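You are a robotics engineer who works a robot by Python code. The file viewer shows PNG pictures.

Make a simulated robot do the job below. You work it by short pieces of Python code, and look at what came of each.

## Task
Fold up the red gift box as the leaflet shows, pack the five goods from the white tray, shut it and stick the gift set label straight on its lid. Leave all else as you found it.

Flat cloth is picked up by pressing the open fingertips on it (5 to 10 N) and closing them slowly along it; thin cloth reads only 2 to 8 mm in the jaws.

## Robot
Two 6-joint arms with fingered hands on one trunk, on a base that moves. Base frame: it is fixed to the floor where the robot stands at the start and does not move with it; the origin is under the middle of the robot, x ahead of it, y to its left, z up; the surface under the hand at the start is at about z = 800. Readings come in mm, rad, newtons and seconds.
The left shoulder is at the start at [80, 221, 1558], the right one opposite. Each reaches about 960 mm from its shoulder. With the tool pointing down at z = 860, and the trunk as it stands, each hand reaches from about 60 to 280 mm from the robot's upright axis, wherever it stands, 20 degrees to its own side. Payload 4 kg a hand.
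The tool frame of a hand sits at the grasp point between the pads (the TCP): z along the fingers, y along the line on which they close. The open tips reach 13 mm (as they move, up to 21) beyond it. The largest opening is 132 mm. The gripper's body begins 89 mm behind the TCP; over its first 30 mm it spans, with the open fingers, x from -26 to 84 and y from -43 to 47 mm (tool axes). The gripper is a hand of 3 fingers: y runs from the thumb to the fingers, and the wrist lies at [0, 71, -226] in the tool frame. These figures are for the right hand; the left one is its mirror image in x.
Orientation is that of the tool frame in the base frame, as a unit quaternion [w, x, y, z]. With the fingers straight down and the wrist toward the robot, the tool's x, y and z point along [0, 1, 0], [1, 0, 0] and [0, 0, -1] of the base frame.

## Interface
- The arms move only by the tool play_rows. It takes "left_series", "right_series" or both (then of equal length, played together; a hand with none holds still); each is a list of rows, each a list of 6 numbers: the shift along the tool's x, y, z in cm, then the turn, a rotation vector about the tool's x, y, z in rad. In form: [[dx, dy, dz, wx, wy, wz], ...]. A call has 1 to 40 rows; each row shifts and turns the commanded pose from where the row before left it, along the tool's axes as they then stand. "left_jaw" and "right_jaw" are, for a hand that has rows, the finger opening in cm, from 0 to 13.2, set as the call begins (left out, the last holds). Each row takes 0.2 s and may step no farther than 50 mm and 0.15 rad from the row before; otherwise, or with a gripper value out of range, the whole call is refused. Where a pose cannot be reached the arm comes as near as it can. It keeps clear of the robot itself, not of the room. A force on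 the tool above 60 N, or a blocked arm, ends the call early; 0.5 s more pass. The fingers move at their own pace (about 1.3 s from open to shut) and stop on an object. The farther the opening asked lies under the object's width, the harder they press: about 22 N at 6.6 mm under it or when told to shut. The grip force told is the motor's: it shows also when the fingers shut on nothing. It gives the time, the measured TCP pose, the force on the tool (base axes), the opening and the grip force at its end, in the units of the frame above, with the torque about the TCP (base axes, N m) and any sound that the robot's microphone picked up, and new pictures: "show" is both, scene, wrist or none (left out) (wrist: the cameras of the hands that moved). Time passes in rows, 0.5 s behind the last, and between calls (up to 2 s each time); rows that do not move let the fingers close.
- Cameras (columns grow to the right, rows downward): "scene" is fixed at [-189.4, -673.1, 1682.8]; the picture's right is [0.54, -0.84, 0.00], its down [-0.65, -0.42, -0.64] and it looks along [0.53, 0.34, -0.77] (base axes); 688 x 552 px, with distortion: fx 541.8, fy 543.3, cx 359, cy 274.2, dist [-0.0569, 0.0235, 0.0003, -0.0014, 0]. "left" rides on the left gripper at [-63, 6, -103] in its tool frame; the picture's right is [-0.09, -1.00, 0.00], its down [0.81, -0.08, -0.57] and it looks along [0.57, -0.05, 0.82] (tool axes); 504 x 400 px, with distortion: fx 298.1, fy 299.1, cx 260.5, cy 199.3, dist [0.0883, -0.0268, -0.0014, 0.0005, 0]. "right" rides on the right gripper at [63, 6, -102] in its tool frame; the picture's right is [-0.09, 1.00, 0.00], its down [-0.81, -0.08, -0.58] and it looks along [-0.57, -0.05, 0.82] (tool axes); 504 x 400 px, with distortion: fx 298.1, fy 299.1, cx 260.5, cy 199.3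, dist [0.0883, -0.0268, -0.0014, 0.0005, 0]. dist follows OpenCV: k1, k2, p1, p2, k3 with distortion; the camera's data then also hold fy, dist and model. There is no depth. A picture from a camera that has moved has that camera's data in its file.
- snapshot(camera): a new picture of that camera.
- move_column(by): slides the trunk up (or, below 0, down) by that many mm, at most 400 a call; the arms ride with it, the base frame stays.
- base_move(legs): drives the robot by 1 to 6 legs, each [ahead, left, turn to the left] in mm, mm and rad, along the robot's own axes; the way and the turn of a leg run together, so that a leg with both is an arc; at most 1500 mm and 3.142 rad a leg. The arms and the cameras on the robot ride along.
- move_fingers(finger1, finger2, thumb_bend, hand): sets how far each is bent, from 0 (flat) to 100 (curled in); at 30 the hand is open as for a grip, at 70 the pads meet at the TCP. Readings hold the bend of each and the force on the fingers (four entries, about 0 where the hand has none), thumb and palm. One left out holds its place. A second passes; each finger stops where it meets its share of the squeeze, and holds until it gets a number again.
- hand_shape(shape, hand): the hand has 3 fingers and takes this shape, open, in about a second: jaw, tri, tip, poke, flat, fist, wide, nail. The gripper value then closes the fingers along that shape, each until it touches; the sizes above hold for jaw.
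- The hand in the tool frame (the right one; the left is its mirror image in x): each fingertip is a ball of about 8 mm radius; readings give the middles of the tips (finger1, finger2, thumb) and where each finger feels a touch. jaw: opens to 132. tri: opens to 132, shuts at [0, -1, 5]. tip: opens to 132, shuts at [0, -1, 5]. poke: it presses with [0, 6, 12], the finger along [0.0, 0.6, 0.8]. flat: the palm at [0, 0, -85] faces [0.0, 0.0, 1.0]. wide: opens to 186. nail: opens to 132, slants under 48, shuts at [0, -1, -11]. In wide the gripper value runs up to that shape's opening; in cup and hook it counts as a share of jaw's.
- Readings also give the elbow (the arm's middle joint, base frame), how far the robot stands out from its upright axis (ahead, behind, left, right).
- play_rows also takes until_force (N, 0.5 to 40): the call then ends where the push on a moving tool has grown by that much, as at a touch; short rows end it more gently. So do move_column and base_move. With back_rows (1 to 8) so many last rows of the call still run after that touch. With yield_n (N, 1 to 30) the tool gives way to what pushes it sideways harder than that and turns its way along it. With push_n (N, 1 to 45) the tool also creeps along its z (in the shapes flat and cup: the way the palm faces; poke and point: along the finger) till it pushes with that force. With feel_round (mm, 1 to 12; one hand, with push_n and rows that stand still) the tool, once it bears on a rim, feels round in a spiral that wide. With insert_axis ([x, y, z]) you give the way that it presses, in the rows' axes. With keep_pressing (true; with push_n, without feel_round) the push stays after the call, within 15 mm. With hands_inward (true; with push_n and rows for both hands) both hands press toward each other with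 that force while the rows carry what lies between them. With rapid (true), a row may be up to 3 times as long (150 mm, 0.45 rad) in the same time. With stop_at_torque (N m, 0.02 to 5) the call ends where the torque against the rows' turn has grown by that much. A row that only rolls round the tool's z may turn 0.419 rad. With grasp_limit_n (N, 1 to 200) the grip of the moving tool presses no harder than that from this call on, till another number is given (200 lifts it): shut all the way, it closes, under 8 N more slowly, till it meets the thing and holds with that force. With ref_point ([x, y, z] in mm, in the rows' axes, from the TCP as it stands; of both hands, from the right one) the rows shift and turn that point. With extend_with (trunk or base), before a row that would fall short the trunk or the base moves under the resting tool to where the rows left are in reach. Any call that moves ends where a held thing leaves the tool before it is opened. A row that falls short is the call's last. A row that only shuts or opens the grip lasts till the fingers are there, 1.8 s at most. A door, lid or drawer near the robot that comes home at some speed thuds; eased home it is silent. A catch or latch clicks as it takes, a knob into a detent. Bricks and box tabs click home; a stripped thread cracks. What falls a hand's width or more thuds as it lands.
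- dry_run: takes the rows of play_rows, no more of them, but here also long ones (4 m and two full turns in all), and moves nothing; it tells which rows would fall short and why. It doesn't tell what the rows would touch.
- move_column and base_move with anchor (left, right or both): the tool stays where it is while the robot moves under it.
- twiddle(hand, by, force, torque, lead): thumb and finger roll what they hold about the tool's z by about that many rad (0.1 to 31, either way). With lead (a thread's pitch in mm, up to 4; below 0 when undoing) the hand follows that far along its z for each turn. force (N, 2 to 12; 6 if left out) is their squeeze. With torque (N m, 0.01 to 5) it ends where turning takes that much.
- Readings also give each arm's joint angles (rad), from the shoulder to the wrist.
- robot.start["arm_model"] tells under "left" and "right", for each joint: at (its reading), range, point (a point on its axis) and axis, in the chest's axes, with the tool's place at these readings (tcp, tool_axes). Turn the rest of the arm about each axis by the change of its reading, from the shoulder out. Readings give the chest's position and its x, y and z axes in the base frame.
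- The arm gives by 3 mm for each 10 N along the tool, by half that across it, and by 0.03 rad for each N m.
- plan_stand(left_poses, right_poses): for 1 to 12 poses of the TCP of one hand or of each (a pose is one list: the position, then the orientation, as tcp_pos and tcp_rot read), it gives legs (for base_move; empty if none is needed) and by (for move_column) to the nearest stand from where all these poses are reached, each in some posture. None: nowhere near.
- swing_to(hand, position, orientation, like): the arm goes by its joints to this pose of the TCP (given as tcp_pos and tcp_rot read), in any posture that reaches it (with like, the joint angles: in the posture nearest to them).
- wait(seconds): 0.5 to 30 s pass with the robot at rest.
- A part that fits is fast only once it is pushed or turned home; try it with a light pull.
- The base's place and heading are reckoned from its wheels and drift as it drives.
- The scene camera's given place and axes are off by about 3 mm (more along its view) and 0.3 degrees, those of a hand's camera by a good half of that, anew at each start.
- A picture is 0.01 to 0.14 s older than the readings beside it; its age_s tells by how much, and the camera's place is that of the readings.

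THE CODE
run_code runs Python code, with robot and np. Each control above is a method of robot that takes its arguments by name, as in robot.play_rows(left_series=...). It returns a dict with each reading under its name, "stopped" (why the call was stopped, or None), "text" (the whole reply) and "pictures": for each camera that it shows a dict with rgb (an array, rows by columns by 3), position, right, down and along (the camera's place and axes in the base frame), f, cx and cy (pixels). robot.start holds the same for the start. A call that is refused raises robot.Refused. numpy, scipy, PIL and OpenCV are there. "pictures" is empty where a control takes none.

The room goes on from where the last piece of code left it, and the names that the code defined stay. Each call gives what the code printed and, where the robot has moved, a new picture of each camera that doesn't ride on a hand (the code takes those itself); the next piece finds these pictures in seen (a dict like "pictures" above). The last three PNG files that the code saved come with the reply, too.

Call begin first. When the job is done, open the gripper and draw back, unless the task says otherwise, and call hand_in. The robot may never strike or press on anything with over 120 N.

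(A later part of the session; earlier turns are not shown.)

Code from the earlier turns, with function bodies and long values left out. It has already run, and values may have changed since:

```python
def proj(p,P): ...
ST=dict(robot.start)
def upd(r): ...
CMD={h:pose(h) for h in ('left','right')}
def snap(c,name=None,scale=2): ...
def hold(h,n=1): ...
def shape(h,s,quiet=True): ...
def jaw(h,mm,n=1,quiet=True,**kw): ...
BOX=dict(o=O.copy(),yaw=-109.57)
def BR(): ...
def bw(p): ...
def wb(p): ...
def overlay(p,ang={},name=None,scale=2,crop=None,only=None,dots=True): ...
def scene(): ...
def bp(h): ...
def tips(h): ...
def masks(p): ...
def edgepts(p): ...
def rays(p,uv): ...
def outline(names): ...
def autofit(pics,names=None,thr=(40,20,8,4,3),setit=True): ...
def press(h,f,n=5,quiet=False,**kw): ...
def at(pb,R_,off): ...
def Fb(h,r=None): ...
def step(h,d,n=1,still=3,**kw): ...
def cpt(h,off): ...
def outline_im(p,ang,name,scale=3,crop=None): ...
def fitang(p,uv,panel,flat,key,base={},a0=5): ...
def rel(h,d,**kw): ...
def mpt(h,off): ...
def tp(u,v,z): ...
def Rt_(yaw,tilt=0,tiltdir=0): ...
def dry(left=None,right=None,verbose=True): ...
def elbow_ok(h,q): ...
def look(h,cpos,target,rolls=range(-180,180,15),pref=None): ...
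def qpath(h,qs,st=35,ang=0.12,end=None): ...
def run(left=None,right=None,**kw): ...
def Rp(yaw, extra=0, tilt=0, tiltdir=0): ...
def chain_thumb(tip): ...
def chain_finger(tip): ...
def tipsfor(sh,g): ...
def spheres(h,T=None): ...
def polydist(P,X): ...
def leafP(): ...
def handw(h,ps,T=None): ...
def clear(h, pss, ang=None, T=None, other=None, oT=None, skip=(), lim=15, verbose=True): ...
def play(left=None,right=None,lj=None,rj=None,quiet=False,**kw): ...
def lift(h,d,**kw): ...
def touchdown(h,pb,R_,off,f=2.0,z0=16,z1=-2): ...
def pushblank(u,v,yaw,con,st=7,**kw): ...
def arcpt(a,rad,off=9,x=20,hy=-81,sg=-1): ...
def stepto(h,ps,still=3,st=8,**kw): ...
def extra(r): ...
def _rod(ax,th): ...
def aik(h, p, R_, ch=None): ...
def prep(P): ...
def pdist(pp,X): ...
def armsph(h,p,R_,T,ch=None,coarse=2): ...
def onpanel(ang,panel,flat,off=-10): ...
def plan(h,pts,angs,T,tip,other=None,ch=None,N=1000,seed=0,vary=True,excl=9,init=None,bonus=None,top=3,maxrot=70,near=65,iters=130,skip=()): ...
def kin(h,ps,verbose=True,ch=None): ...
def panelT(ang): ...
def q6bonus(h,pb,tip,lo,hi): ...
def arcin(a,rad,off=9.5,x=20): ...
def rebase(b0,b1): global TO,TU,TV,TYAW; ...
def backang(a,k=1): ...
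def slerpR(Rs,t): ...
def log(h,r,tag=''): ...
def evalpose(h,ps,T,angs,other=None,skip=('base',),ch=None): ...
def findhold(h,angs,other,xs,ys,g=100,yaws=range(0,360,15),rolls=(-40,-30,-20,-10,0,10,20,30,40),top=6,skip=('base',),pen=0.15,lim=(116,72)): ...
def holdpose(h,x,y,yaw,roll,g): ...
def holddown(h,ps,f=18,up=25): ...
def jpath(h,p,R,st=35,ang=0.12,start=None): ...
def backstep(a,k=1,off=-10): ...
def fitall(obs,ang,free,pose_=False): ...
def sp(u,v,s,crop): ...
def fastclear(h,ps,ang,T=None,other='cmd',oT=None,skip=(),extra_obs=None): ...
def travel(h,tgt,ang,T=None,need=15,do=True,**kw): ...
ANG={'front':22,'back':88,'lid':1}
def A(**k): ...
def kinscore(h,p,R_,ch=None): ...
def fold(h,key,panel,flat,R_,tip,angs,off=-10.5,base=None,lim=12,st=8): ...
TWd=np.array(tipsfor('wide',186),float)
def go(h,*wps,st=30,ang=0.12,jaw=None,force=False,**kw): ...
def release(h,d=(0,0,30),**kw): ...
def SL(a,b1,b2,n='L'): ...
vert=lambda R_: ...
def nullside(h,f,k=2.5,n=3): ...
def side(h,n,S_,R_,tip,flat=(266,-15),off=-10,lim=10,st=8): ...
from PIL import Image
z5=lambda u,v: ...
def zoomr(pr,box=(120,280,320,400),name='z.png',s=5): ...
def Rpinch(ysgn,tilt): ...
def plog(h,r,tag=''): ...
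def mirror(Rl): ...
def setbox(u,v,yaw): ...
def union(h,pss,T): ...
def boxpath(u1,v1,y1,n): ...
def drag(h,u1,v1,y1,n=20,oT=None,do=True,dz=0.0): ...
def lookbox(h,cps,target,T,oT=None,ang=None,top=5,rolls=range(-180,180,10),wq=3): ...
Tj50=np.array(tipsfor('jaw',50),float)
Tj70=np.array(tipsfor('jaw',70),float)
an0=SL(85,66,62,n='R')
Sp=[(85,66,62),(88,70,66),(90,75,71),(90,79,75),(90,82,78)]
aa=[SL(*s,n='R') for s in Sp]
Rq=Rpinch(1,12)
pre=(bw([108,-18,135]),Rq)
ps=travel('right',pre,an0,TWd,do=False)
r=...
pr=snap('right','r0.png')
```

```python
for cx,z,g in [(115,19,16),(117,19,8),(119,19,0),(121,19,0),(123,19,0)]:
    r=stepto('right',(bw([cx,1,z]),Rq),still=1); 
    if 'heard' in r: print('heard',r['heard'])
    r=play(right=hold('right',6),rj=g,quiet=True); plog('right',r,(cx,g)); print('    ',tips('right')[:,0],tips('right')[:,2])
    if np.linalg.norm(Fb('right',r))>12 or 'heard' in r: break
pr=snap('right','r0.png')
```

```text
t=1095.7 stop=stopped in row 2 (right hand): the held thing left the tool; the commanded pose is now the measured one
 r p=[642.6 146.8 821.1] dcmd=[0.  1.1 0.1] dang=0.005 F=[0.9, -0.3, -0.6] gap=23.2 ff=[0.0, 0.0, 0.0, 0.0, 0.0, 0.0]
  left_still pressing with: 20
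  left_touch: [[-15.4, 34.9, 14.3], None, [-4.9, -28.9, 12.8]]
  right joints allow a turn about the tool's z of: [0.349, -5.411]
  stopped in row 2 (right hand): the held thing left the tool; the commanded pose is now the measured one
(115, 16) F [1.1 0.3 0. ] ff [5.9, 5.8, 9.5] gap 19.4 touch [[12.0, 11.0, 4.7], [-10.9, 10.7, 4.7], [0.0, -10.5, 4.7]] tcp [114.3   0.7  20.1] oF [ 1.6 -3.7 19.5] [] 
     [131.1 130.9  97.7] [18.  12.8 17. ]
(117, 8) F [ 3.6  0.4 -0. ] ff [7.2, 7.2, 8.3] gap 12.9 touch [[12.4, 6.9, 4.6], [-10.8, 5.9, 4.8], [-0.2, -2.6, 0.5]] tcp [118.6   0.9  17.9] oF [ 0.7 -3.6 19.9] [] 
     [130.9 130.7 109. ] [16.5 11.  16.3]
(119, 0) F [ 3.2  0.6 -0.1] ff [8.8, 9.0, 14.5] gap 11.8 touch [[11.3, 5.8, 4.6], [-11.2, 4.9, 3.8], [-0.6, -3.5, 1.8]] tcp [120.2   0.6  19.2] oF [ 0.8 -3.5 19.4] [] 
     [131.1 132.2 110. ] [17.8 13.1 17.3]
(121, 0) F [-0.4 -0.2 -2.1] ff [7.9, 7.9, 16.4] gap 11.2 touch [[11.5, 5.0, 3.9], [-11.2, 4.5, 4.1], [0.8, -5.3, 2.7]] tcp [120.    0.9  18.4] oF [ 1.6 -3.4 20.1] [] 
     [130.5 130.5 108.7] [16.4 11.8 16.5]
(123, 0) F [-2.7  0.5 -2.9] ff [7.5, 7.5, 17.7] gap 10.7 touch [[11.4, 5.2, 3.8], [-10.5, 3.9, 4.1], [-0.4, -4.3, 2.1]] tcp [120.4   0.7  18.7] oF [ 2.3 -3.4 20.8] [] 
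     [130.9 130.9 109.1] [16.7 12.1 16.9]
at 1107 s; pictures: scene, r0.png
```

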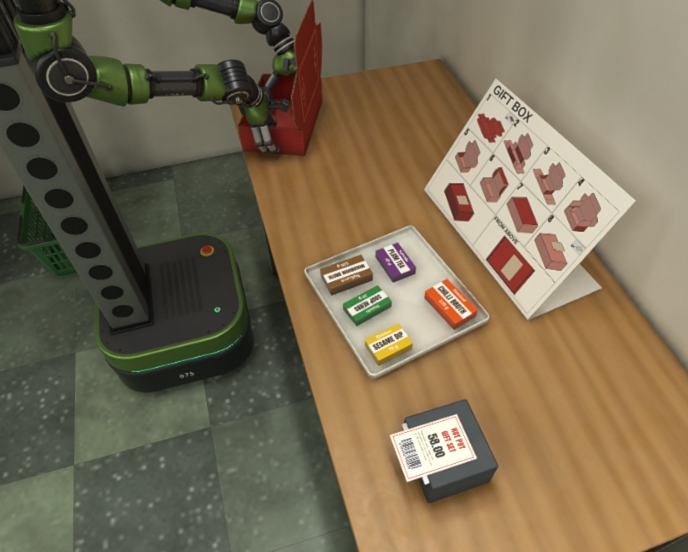

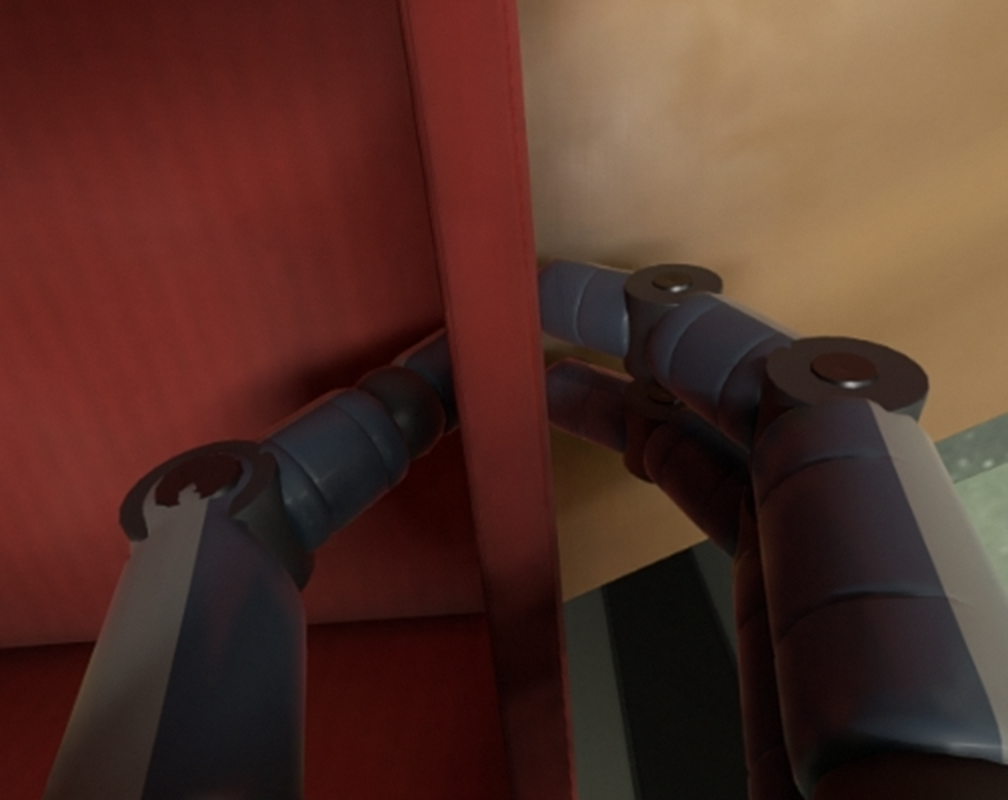

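```python
for cx,z in [(123,17.5),(123,16),(125,15)]:
    r=stepto('right',(bw([cx,1,z]),Rq),still=5); plog('right',r,(cx,z)); print('    ',tips('right')[:,0],tips('right')[:,2])
    if np.linalg.norm(Fb('right',r))>12 or 'heard' in r: break
r=upd(robot.wait(seconds=3)); plog('right',r)
```

```text
(123, 17.5) F [-2.7  0.4 -0.2] ff [7.8, 7.8, 18.2] gap 10.7 touch [[12.4, 3.4, 3.6], [-11.2, 4.3, 4.4], [0.0, -5.0, 2.2]] tcp [120.5   0.8  18.3] oF [ 2.2 -3.3 20. ] [] 
     [130.9 131.  109.2] [16.3 11.7 16.5]
(123, 16) F [-2.8  0.4  0.1] ff [7.9, 7.9, 18.5] gap 10.7 touch [[11.4, 5.0, 4.0], [-10.9, 4.6, 3.8], [0.3, -5.2, 1.8]] tcp [120.5   0.8  18.1] oF [ 2.2 -3.  20.1] [] 
     [131.  130.9 109.1] [16.  11.4 16.3]
(125, 15) F [-5.3 -1.1  1.5] ff [7.4, 7.6, 20.3] gap 11.0 touch [[11.9, 5.2, 3.8], [-11.5, 3.7, 3.6], [0.1, -6.3, 1.7]] tcp [121.1   2.3  18.2] oF [ 2.7 -2.8 19.6] [('heard', 'click, click'), 'heard: click, click'] 
     [130.4 130.1 110. ] [16.4 11.  15.5]
 F [-5.4 -1.   1.7] ff [7.4, 7.6, 20.4] gap 10.9 touch [[11.6, 4.5, 3.9], [-10.6, 4.4, 4.3], [-0.4, -5.8, 3.5]] tcp [121.1   2.3  18.3] oF [ 2.7 -2.8 19.9] []
at 1113 s; pictures: scene
```

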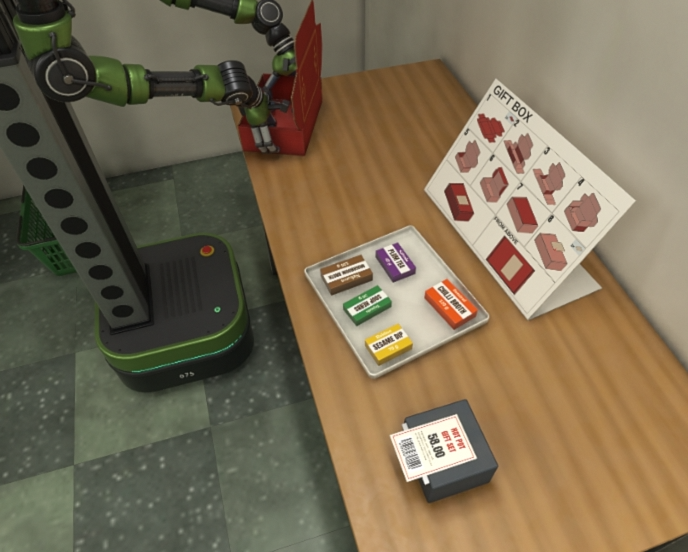

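```python
r=upd(robot.wait(seconds=10)); plog('right',r)
for cx,z in [(123,16),(121.5,16)]:
    r=stepto('right',(bw([cx,1,z]),Rq),still=5); plog('right',r,(cx,z))
for g in (11,14,18,40):
    r=play(right=hold('right',6),rj=g,quiet=True); plog('right',r,g); print('    ',tips('right')[:,0])
pr=snap('right','r0.png')
```

```text
F [-5.7 -1.1  1.5] ff [7.5, 7.6, 20.6] gap 11.0 touch [[12.3, 4.0, 4.2], [-10.4, 4.3, 4.4], [0.1, -6.0, 2.6]] tcp [121.    2.3  18.2] oF [ 2.7 -2.8 19.7] [] 
(123, 16) F [-3.5 -0.2  0.3] ff [8.1, 8.3, 19.4] gap 11.0 touch [[12.1, 4.4, 4.4], [-11.2, 3.4, 3.7], [0.3, -4.5, 2.1]] tcp [120.8   2.2  18.3] oF [ 1.8 -3.2 19.9] [] 
(121.5, 16) F [0.6 0.5 0.2] ff [8.9, 9.1, 17.6] gap 11.0 touch [[11.8, 5.4, 4.0], [-10.9, 4.0, 3.8], [1.5, -5.2, 2.0]] tcp [122.3   0.9  18.7] oF [ 1.  -3.6 19.5] [] 
11 F [ 0.6 -0.1  2.8] ff [1.7, 1.7, 3.5] gap 11.6 touch [[11.9, 3.8, 3.8], [-11.3, 3.7, 3.3], [0.2, -5.2, 3.3]] tcp [122.3   0.7  18.8] oF [ 1.3 -2.8 19.1] [] 
     [133.8 132.7 110.2]
14 F [-0.1  0.3  0.9] ff [0.0, 0.1, 0.2] gap 12.4 touch [[11.9, 3.8, 3.8], [-11.3, 3.7, 3.3], [0.2, -5.2, 3.3]] tcp [121.    0.5  17.1] oF [ 1.3 -3.2 19.4] [] 
     [132.6 132.9 106.5]
18 F [-0.   0.  -0.1] ff [0.1, 0.1, 0.0] gap 18.7 touch [[11.9, 3.8, 3.8], [-11.3, 3.7, 3.3], [0.2, -5.2, 3.3]] tcp [120.9   0.7  17.1] oF [ 1.4 -3.2 19.3] [('heard', 'click, click'), 'heard: click, click'] 
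     [137.4 138.3 103.2]
40 F [-0.1 -0.  -0.1] ff [0.1, 0.0, 0.0] gap 39.9 touch [[11.9, 3.8, 3.8], [-11.3, 3.7, 3.3], [0.2, -5.2, 3.3]] tcp [120.9   0.7  17.1] oF [ 1.5 -3.2 19.6] [] 
     [149.3 149.   91.9]
at 1133 s; pictures: scene, r0.png
```

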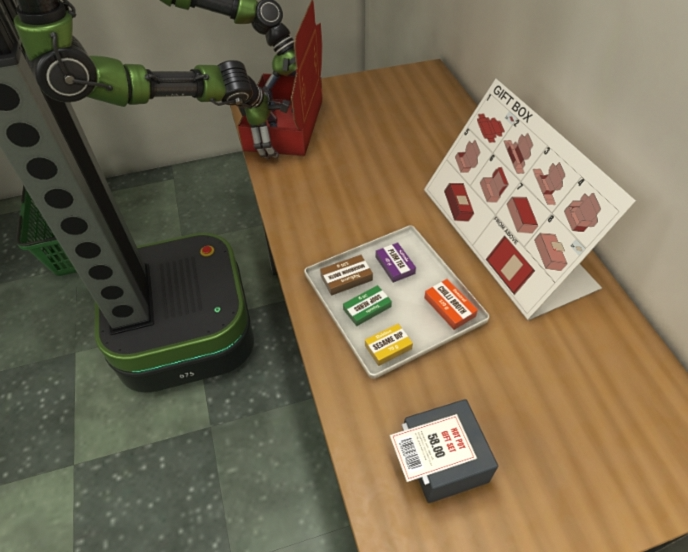

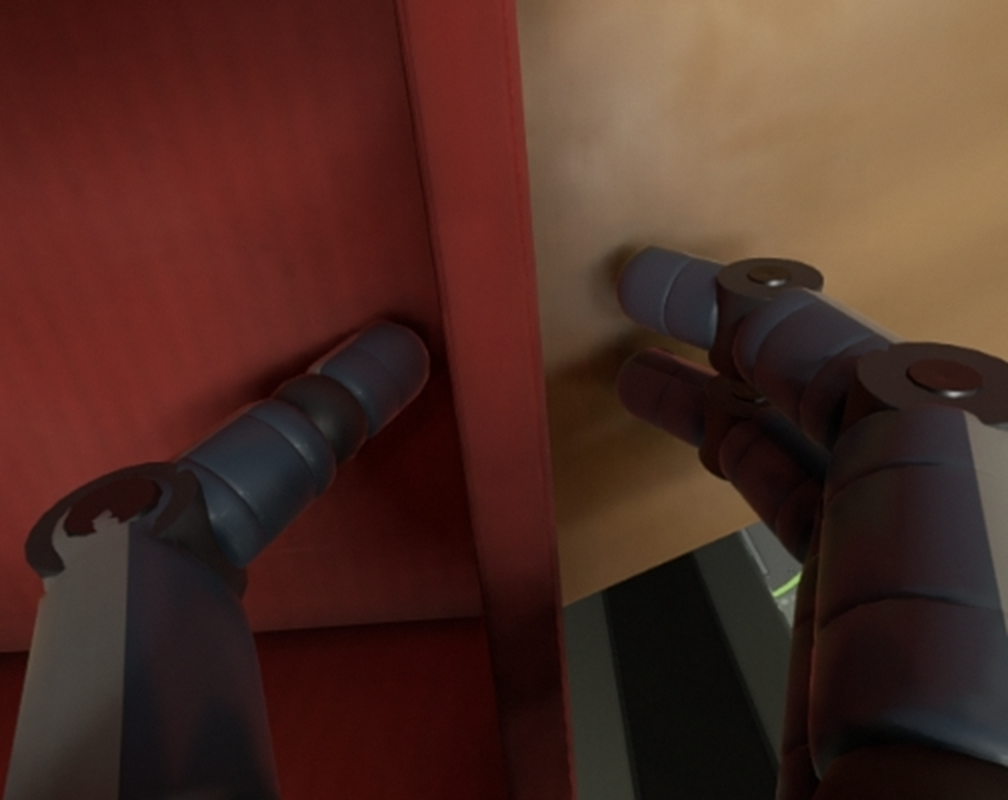

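```python
def J(h,g,n=6,**kw):
    r=play(**{h:hold(h,n),h[0]+'j':g},quiet=True,**kw); t=np.array(ST[h+'_fingertips'])
    print('g',g,'gap',ST[h+'_finger_gap'],'tipdist %.1f'%((t[0,1]+t[1,1])/2-t[2,1]),'ff',[ST[h+'_finger forces'][i] for i in (0,1,4)],'F',Fb(h,r).round(1),'HEARD' if 'heard' in r else '',r.get('heard',''),r['stopped'] or ''); return r
r=stepto('right',(bw([121.5,1,19]),Rq),still=2)
for g in (20,17,14,11,25): J('right',g)
print('--')
for g in (8,25): J('right',g)
```

```text
g 20 gap 20.8 tipdist 36.7 ff [0.0, 0.1, 0.1] F [0.1 0.1 0.1]   
g 17 gap 16.1 tipdist 33.5 ff [0.1, 0.1, 0.0] F [ 0.3  0.  -0.2]   
g 14 gap 14.5 tipdist 30.2 ff [0.0, 0.0, 0.0] F [ 0.  -0.1  0. ]   
g 11 gap 10.9 tipdist 29.4 ff [0.1, 0.0, 0.1] F [-0.4  0.1 -0.2]   
g 25 gap 24.9 tipdist 43.0 ff [0.1, 0.0, 0.0] F [ 0.   0.1 -0.2]   
--
g 8 gap 9.3 tipdist 23.6 ff [1.6, 2.0, 2.9] F [ 0.4 -0.1  0.1]   
g 25 gap 24.0 tipdist 41.3 ff [0.0, 0.0, 0.0] F [ 0.2 -0.1  0.4]
at 1147 s; pictures: scene
```

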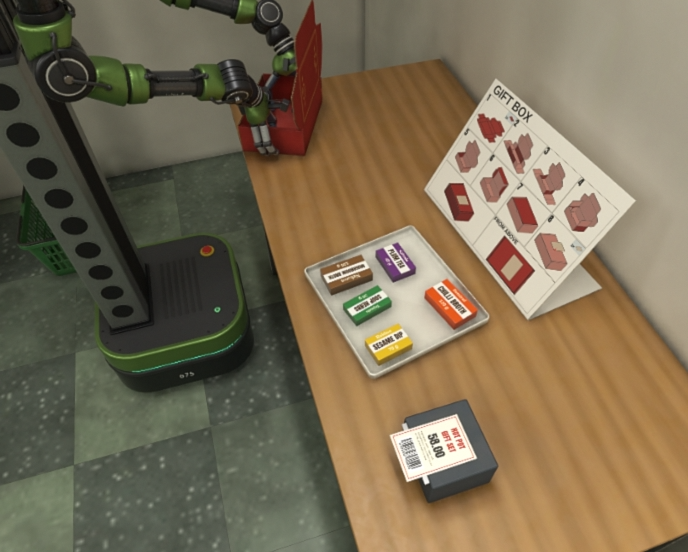

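```python
for g in (5,0,0): J('right',g)
r=stepto('right',(bw([124,1,18]),Rq),still=5); plog('right',r)
r=stepto('right',(bw([121.5,1,19]),Rq),still=5); plog('right',r)
for g in (8,12,16,30): J('right',g)
r=upd(robot.wait(seconds=3)); plog('right',r)
```

```text
g 5 gap 9.7 tipdist 21.4 ff [5.6, 5.2, 12.3] F [-0.6  0.   0.1]   
g 0 gap 8.6 tipdist 21.4 ff [8.6, 7.8, 17.7] F [-1.1  0.  -0.2]   
g 0 gap 8.6 tipdist 21.4 ff [9.3, 7.9, 18.3] F [-1.1  1.1 -0.4]   
 F [-4.9  0.3  0.4] ff [8.5, 7.3, 21.1] gap 8.6 touch [[11.9, 4.7, 3.7], [-10.9, 3.6, 3.8], [-0.1, -5.5, 2.9]] tcp [122.4   2.4  20.2] oF [ 2.6 -3.3 20.9] [] 
 F [ 0.8  0.7 -0.4] ff [10.0, 9.0, 17.4] gap 8.5 touch [[12.0, 3.8, 3.7], [-10.7, 4.1, 3.3], [0.4, -5.1, 3.2]] tcp [121.8   2.4  20.3] oF [ 0.8 -3.9 20.2] [] 
g 8 gap 8.6 tipdist 22.8 ff [2.7, 2.4, 3.3] F [ 1.4  0.2 -3.1]   
g 12 gap 12.8 tipdist 24.6 ff [1.9, 1.6, 1.6] F [ 1.6  0.6 -3.3]   
g 16 gap 14.7 tipdist 26.2 ff [0.0, 0.0, 0.5] F [ 0.5  0.  -0.4]   
g 30 gap 29.9 tipdist 47.3 ff [0.0, 0.0, 0.1] F [-0.1 -0.   0.1]   
 F [-0.1 -0.  -0. ] ff [0.0, 0.1, 0.0] gap 29.9 touch [None, None, [0.0, -6.1, 3.2]] tcp [ 1.207e+02 -1.000e-01  1.920e+01] oF [ 1.3 -2.8 19.4] []
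at 1166 s; pictures: scene
```

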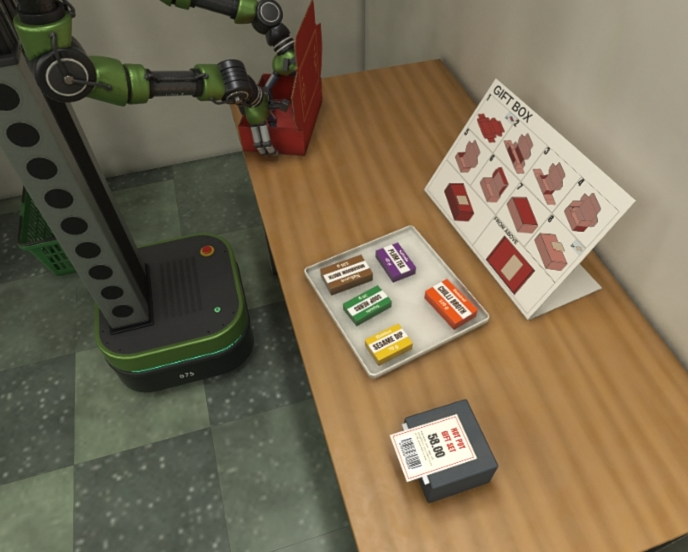

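```python
for g in (5,0): J('right',g)
for cx,z in [(123,17.5),(123,16),(125,15),(125,13),(125,11.5)]:
    r=stepto('right',(bw([cx,1,z]),Rq),still=5); plog('right',r,(cx,z))
    if np.linalg.norm(Fb('right',r))>12 or 'heard' in r: break
r=stepto('right',(bw([121.5,1,17]),Rq),still=5); plog('right',r)
for g in (8,12,16,30): J('right',g)
```

```text
g 5 gap 10.4 tipdist 20.4 ff [7.6, 6.6, 15.8] F [-1.2  0.3  0. ]   
g 0 gap 10.0 tipdist 20.4 ff [8.6, 8.1, 18.5] F [-1.6  0.2  0. ]   
(123, 17.5) F [-4.8 -1.3  0.6] ff [7.9, 7.9, 20.8] gap 9.9 touch [[12.1, 4.7, 4.2], [-10.9, 4.0, 3.4], [0.3, -4.9, 3.2]] tcp [121.2   1.   18.7] oF [ 2.6 -2.6 20. ] [] 
(123, 16) F [-2.9  0.1  3.3] ff [8.5, 8.6, 20.1] gap 9.9 touch [[11.8, 4.9, 3.8], [-11.0, 4.7, 4.4], [-0.2, -5.1, 3.5]] tcp [121.1   0.8  18.6] oF [ 1.9 -2.6 19.4] [] 
(125, 15) F [-6.5 -1.5  4.8] ff [8.0, 8.0, 22.9] gap 10.0 touch [[12.1, 4.0, 4.5], [-11.8, 4.1, 3.2], [0.1, -5.5, 3.0]] tcp [121.4   1.   18.4] oF [ 3.1 -2.4 19.4] [] 
(125, 13) F [-6.4 -3.4  9. ] ff [8.7, 8.6, 23.8] gap 10.1 touch [[11.8, 3.8, 3.6], [-11.6, 3.3, 4.3], [-0.1, -4.8, 3.3]] tcp [121.1   1.5  18.5] oF [ 2.7 -2.4 18.7] [] 
(125, 11.5) F [-6.  -2.6 11.8] ff [9.1, 9.1, 24.0] gap 10.2 touch [[11.7, 4.4, 3.6], [-12.4, 4.1, 4.3], [-0.6, -4.0, 3.0]] tcp [121.1   1.4  18.3] oF [ 2.3 -2.3 18.6] [] 
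 F [-1.2 -0.4  2.4] ff [9.6, 9.3, 19.8] gap 10.2 touch [[12.3, 5.8, 3.8], [-11.3, 4.8, 4.0], [0.6, -4.9, 2.8]] tcp [120.8   1.2  18.9] oF [ 1.2 -3.5 19.5] [] 
g 8 gap 9.5 tipdist 22.8 ff [1.9, 1.7, 3.8] F [-0.6  0.   3.1]   
g 12 gap 12.1 tipdist 25.6 ff [0.2, 0.1, 0.5] F [-0.5 -0.1  0.9]   
g 16 gap 16.9 tipdist 30.9 ff [0.0, 0.1, 0.0] F [-0.2  0.1  0.2]   
g 30 gap 32.4 tipdist 47.2 ff [0.1, 0.1, 0.0] F [-0.   0.1  0.1]
at 1184 s; pictures: scene
```

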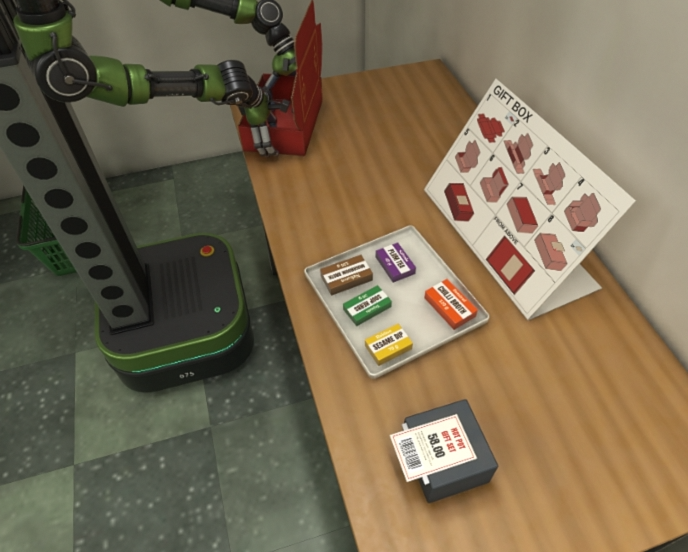

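```python
ANG.update(soR=90,spR=90,siR=90,front=89.5)
r=go('right',(bw([121,-20,125]),Rq),st=15,quiet=True); plog('right',r)
r=release('left',(0,0,95)); plog('left',r)
p_,R_=CMD['left']; r=go('left',(p_+BR()@np.array([-70.,-40,40]),R_),st=20,quiet=True)
pl=snap('left','l0.png')
r=go('right',(bw([30,-20,120]),Rq),st=20,quiet=True)
pr=snap('right','r0.png'); overlay(pr,ANG,'r.png',2)
```

```text
F [-0.2 -0.4  0.4] ff [0.1, 0.0, 0.1] gap 32.5 touch [None, None, [0.0, -4.8, 3.0]] tcp [119.2 -21.2 126.3] oF [ 0.7 -3.4 18.7] [] 
 F [ 1.5 -1.   0.7] ff [0.0, 0.0, 0.1] gap 49.2 touch [[-15.9, 35.0, 14.0], None, [-5.0, -28.9, 13.0]] tcp [-53.   -8.2 104.1] oF [0.2 0.2 0.6] []
at 1191 s; pictures: scene, l0.png, r0.png, r.png
```

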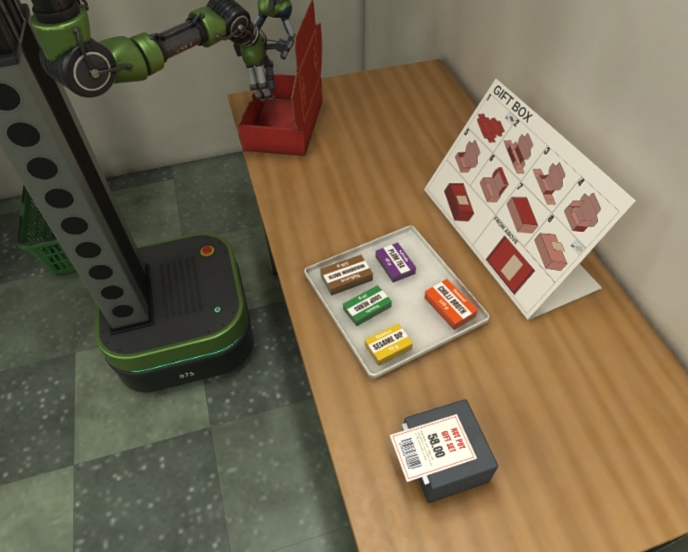

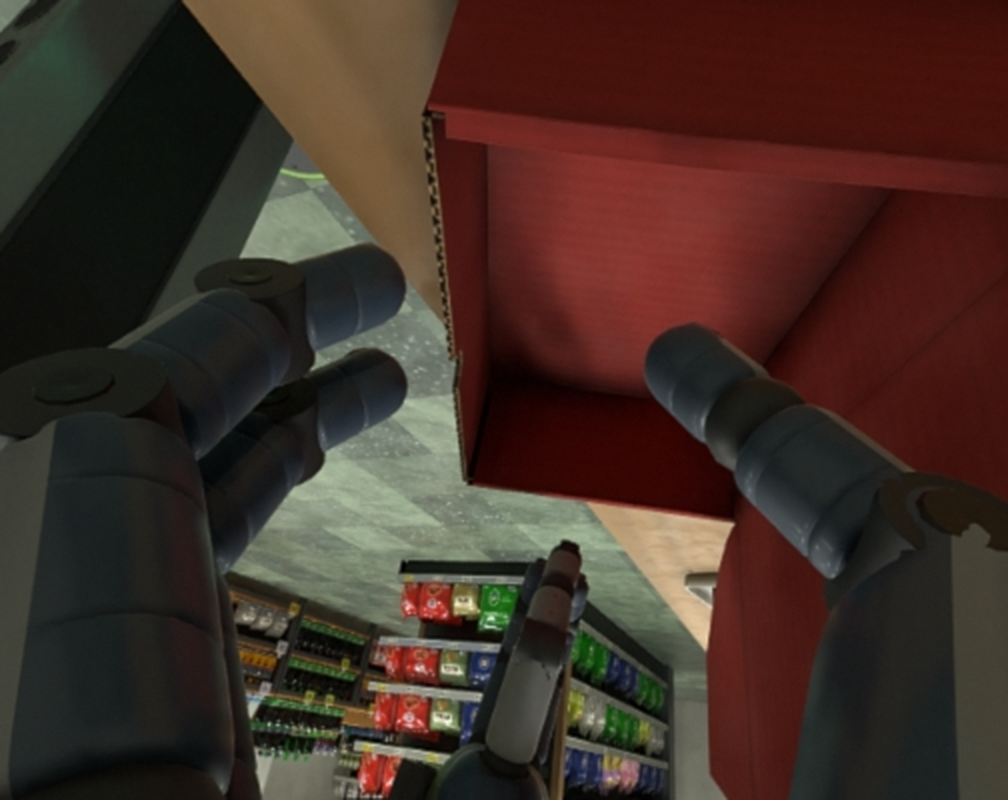

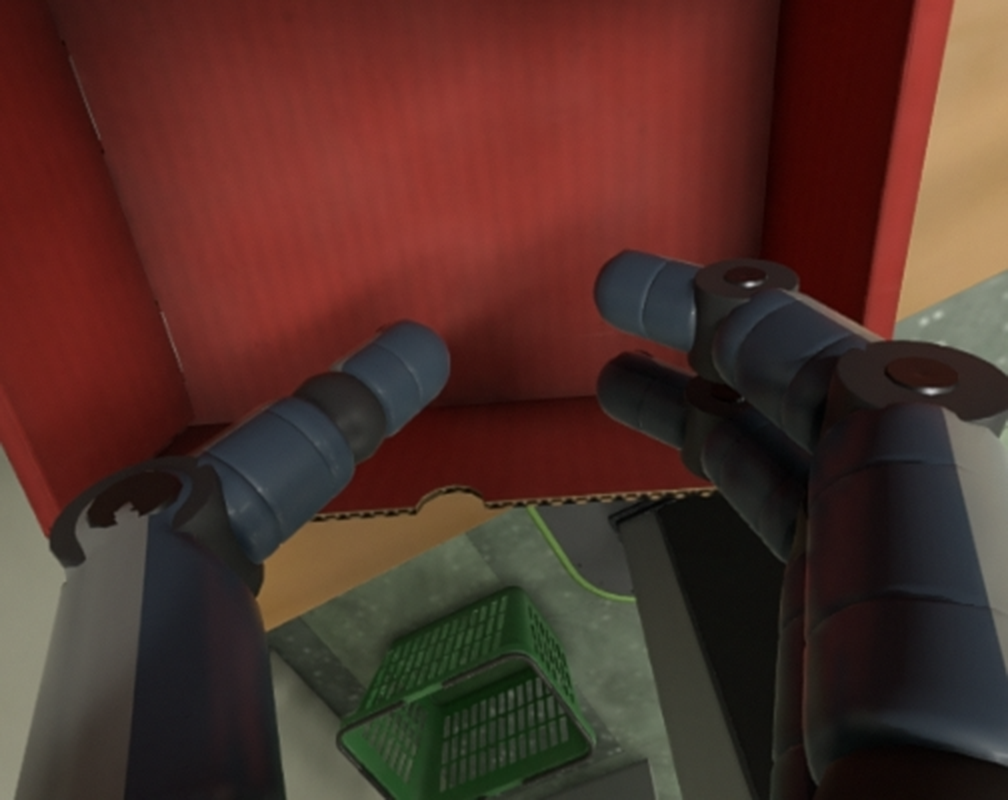

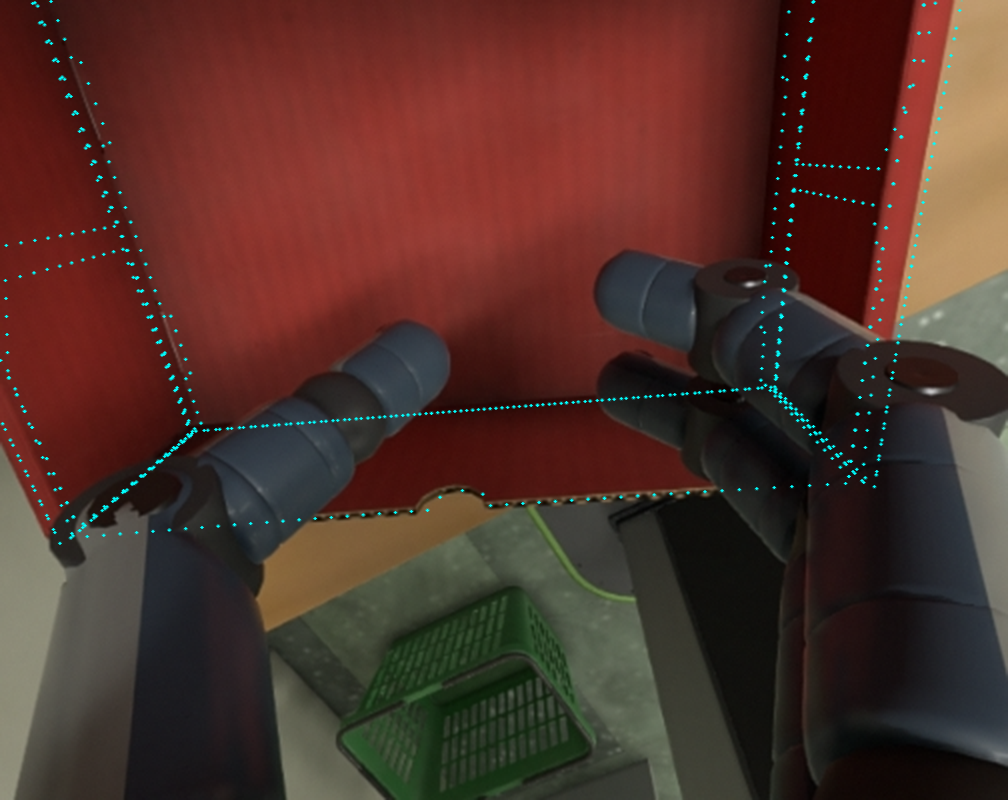

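```python
def zoomg(pr,box,s=6,g=0.5):
    im=pr['rgb'].astype(float); im=np.clip((im/255)**g*255*1.15,0,255).astype(np.uint8)
    return np.array(Image.fromarray(im[box[1]:box[3],box[0]:box[2]]).resize(((box[2]-box[0])*s,(box[3]-box[1])*s),Image.BICUBIC))
Image.fromarray(np.hstack([zoomg(pr,(10,0,90,110),7),zoomg(pr,(350,0,430,110),7)])).save('z1.png')
Image.fromarray(zoomg(pl,(230,170,350,230),9,0.4)).save('z2.png')
```

```text
at 1191 s; pictures: z1.png, z2.png
```

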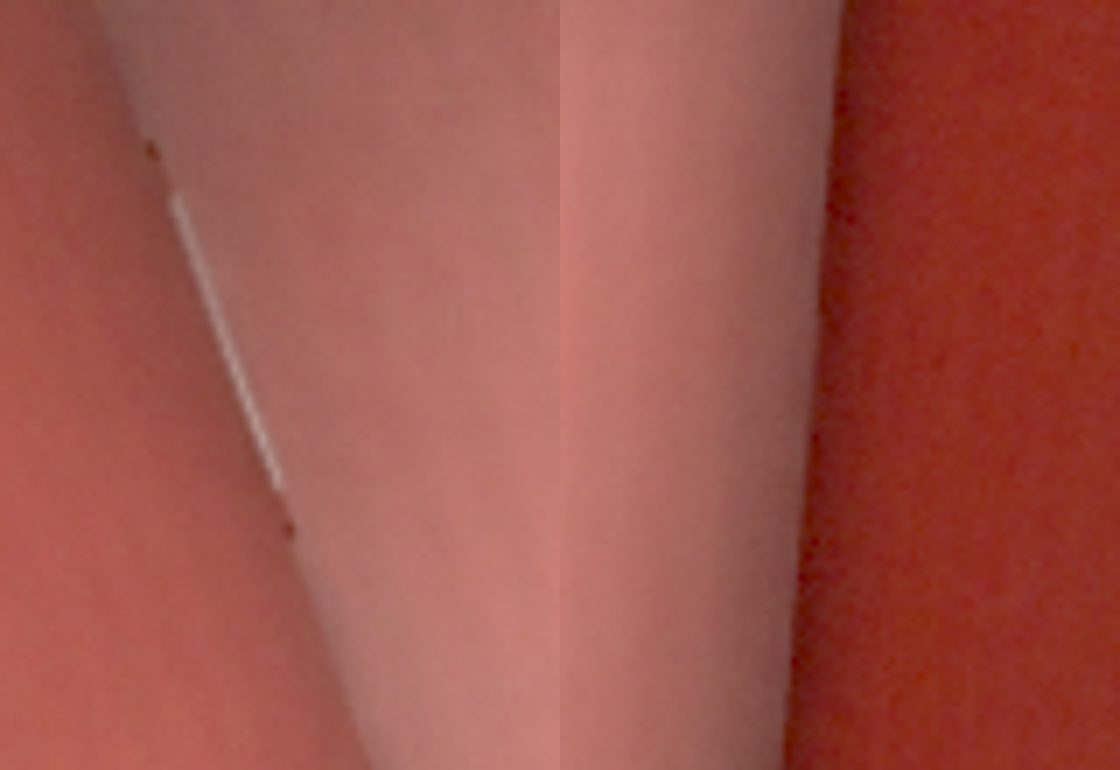

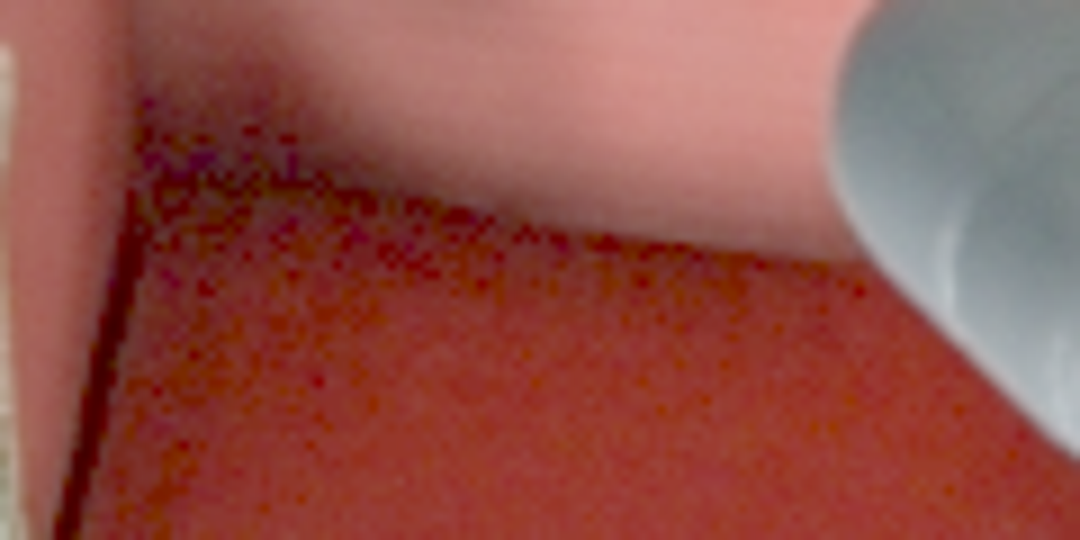

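```python
BOX['o']=bw([-1.2,0,0])
Tj30=np.array(tipsfor('jaw',30),float)
r=go('right',(bw([110,-30,135]),Rq),st=25,quiet=True)
RqL=Rpinch(-1,12)
ps=travel('left',(bw([-120,-22,125]),RqL),ANG,Tj50,do=False); print(fastclear('left',ps,ANG,Tj50,oT=Tj30).min(0))
r=run(left=ps,quiet=True)
r=go('left',(bw([-121,0,20]),RqL),st=10,until_force=4,quiet=True); plog('left',r); print(tips('left'))
for g in (20,5,0): J('left',g)
```

```text
left jpath n 16 q [ 0.08  0.03  1.56  0.66 -1.26  2.67] -> [-0.02  0.06  1.5   0.72 -1.68  1.12] zmin 925
left travel bump [0, 0, 0] minclear 39 rows 16
[114.78776052 485.7650719   39.40864993  94.38802612 999.        ]
 F [-0.1 -0.5  0.3] ff [0.0, 0.0, 0.0] gap 49.2 touch [[-15.9, 35.0, 14.0], None, [-5.0, -28.9, 13.0]] tcp [-121.7    0.2   21.2] oF [-0.2 -0.6  0.1] [] 
[[-154.2   12.6   17.5]
 [-155.7  -10.6   13.3]
 [ -87.2    1.1   17.6]]
g 20 gap 20.2 tipdist 36.7 ff [0.0, 0.0, 0.0] F [-0.2  0.1 -0.2]   
g 5 gap 10.4 tipdist 21.4 ff [7.8, 7.0, 14.7] F [-0.   0.1  0.1]   
g 0 gap 10.2 tipdist 21.4 ff [9.6, 8.0, 17.7] F [-0.2  0.  -0. ]
at 1206 s; pictures: scene
```

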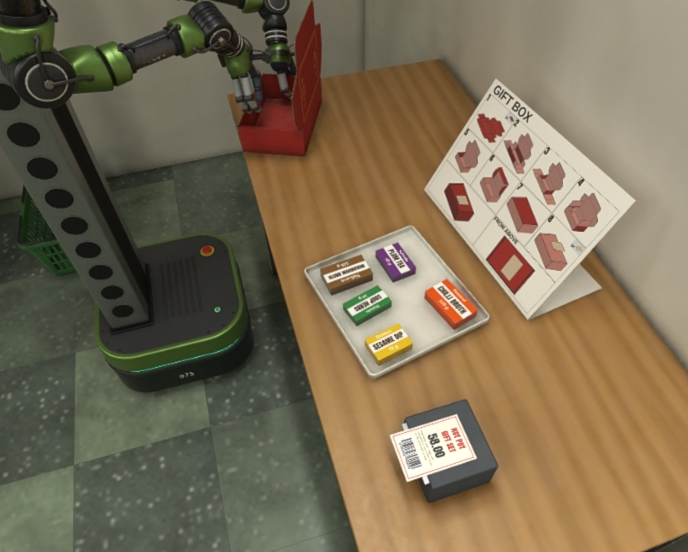

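```python
p0,R_=CMD['left']
for dz in (2,4,6,8,9.5):
    r=stepto('left',(p0-[0,0,dz],R_),still=5); plog('left',r,dz)
    if np.linalg.norm(Fb('left',r))>12: break
r=upd(robot.wait(seconds=3)); plog('left',r)
r=stepto('left',(p0-[0,0,2],R_),still=3); plog('left',r)
for g in (8,12,16,40): J('left',g)
r=go('left',(bw([-125,-22,125]),RqL),st=15,quiet=True); plog('left',r)
r=go('right',(bw([30,-20,120]),Rq),st=20,quiet=True)
pr=snap('right','r0.png')
Image.fromarray(np.hstack([zoomg(pr,(10,0,90,110),7),zoomg(pr,(350,0,430,110),7)])).save('z1.png')
```

```text
2 F [-0.  -0.7  1.5] ff [9.8, 8.4, 18.2] gap 10.2 touch [[-12.3, 4.6, 3.8], [10.2, 3.0, 4.0], [-0.5, -5.2, 2.1]] tcp [-1.22e+02 -1.00e-01  1.84e+01] oF [-0.1 -0.   0.2] [] 
4 F [ 0.8 -1.3  6. ] ff [10.4, 8.5, 19.9] gap 10.5 touch [[-12.1, 3.8, 4.6], [11.2, 3.8, 3.3], [0.6, -5.1, 2.3]] tcp [-1.221e+02 -1.000e-01  1.800e+01] oF [-0.  -0.3  0.2] [] 
6 F [ 1.2 -2.1 11. ] ff [12.3, 8.9, 21.9] gap 10.6 touch [[-12.1, 3.7, 4.4], [10.5, 3.7, 4.3], [0.2, -5.2, 2.2]] tcp [-122.     1.5   18.6] oF [-0.1 -0.1 -0. ] [] 
8 F [ 1.  -3.  13.7] ff [12.6, 9.2, 22.6] gap 10.7 touch [[-11.8, 3.6, 3.4], [10.6, 3.8, 3.3], [-0.2, -4.8, 2.7]] tcp [-122.1    1.5   18.4] oF [-0.   0.   0.1] [] 
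 F [ 0.8 -2.7 13.8] ff [12.5, 9.1, 22.5] gap 10.7 touch [[-12.7, 4.2, 3.5], [11.1, 4.6, 3.8], [-0.5, -5.1, 2.1]] tcp [-122.1    1.5   18.4] oF [ 0.1 -0.2  0.1] [] 
 F [0.  0.2 1.2] ff [11.4, 8.5, 19.1] gap 10.7 touch [[-11.9, 4.1, 4.1], [11.6, 3.9, 3.5], [0.3, -4.4, 2.9]] tcp [-122.5   -1.4   18.7] oF [-0.2 -0.1  0. ] [] 
g 8 gap 10.6 tipdist 23.3 ff [3.6, 1.5, 5.0] F [-0.4 -0.6  3.3]   
g 12 gap 13.1 tipdist 24.9 ff [0.6, 0.1, 1.0] F [ 0.1 -0.1  1.2]   
g 16 gap 16.3 tipdist 28.9 ff [0.1, 0.0, 0.1] F [-0.   0.1  0. ]   
g 40 gap 40.2 tipdist 56.5 ff [0.0, 0.1, 0.0] F [-0.1  0.   0.1]   
 F [ 0.5  0.2 -0.5] ff [0.1, 0.0, 0.0] gap 40.2 touch [[-11.1, 4.1, 2.9], None, [0.4, -6.7, 2.8]] tcp [-125.   -19.7  124.2] oF [-0.2  0.4  1.7] []
at 1226 s; pictures: scene, r0.png, z1.png
```

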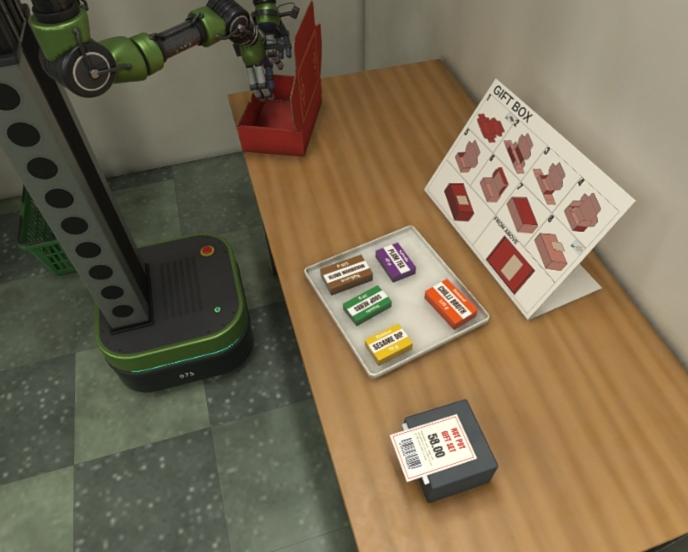

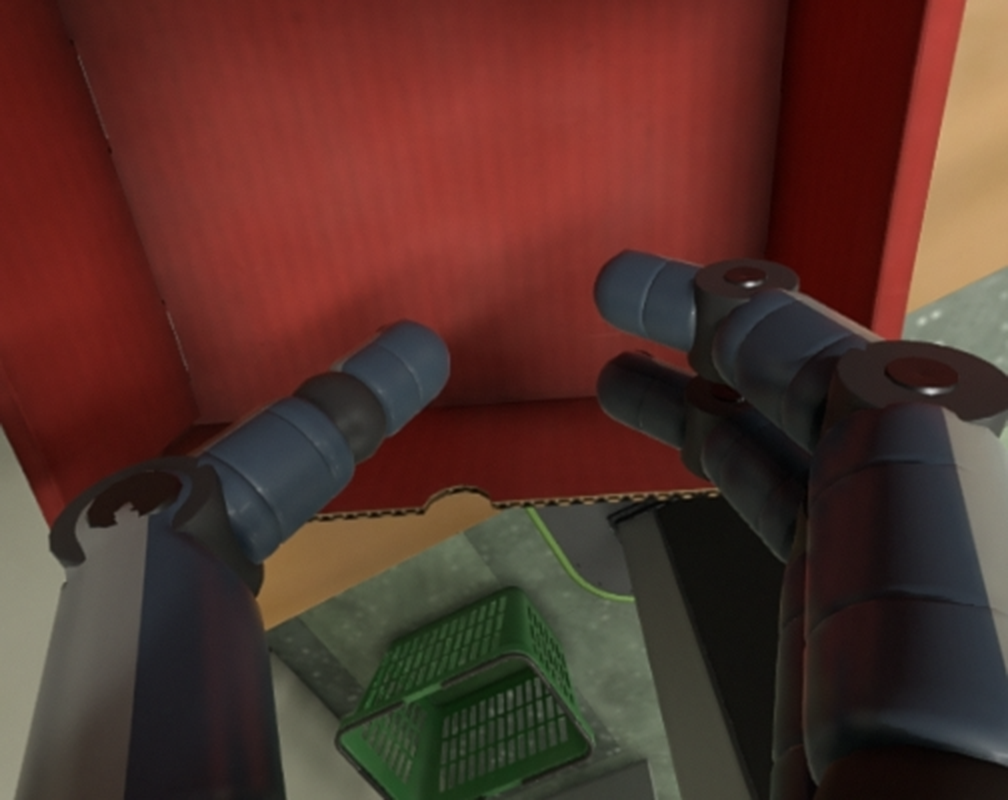

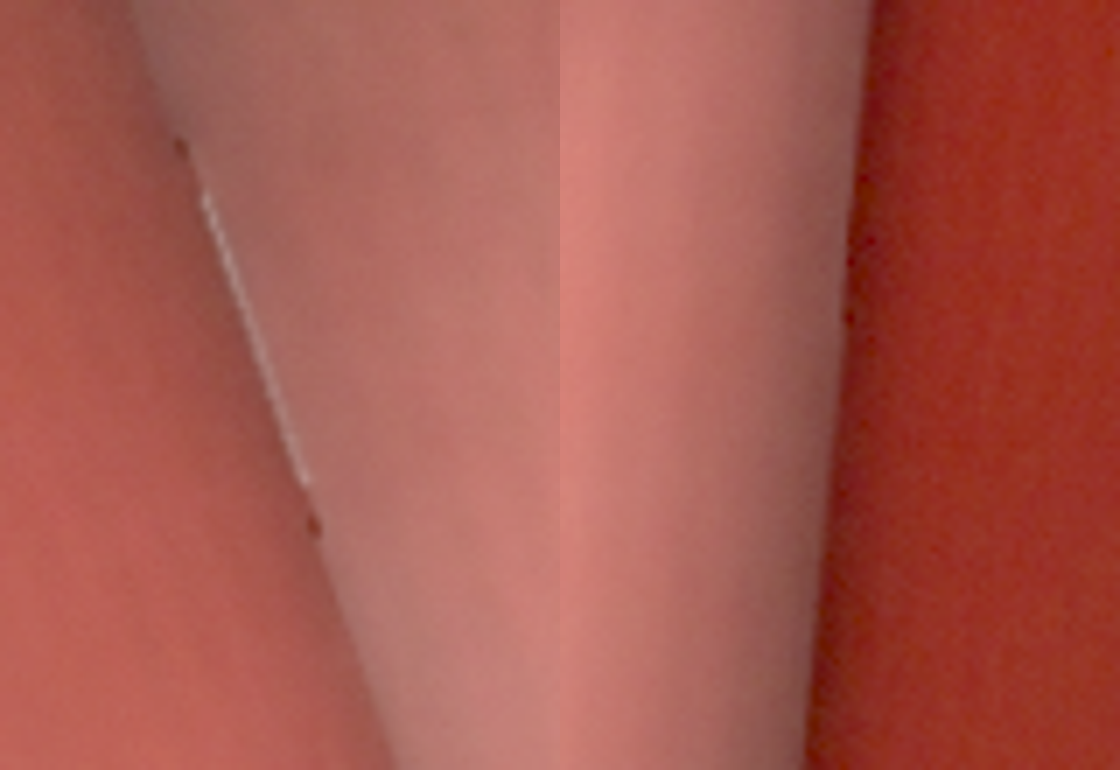

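```python
r=go('right',(bw([150,-50,150]),Rq),st=25,quiet=True)
r=go('left',(bw([-30,-15,115]),RqL),st=20,quiet=True)
pl=snap('left','l0.png'); overlay(pl,ANG,'l.png',2)
q=proj(pl,bw(np.array([[116,44,0.],[-116,44,0.]]))); print(q)
bx=lambda c:(int(c[0])-40,max(0,int(c[1])-55),int(c[0])+40,max(0,int(c[1])-55)+110)
Image.fromarray(np.hstack([zoomg(pl,bx(q[1]),7,0.45),zoomg(pl,bx(q[0]),7,0.45)])).save('z1.png')
```

```text
[[480.43670183  58.27737152]
 [130.14221074  25.3786681 ]]
at 1229 s; pictures: scene, l0.png, l.png, z1.png
```

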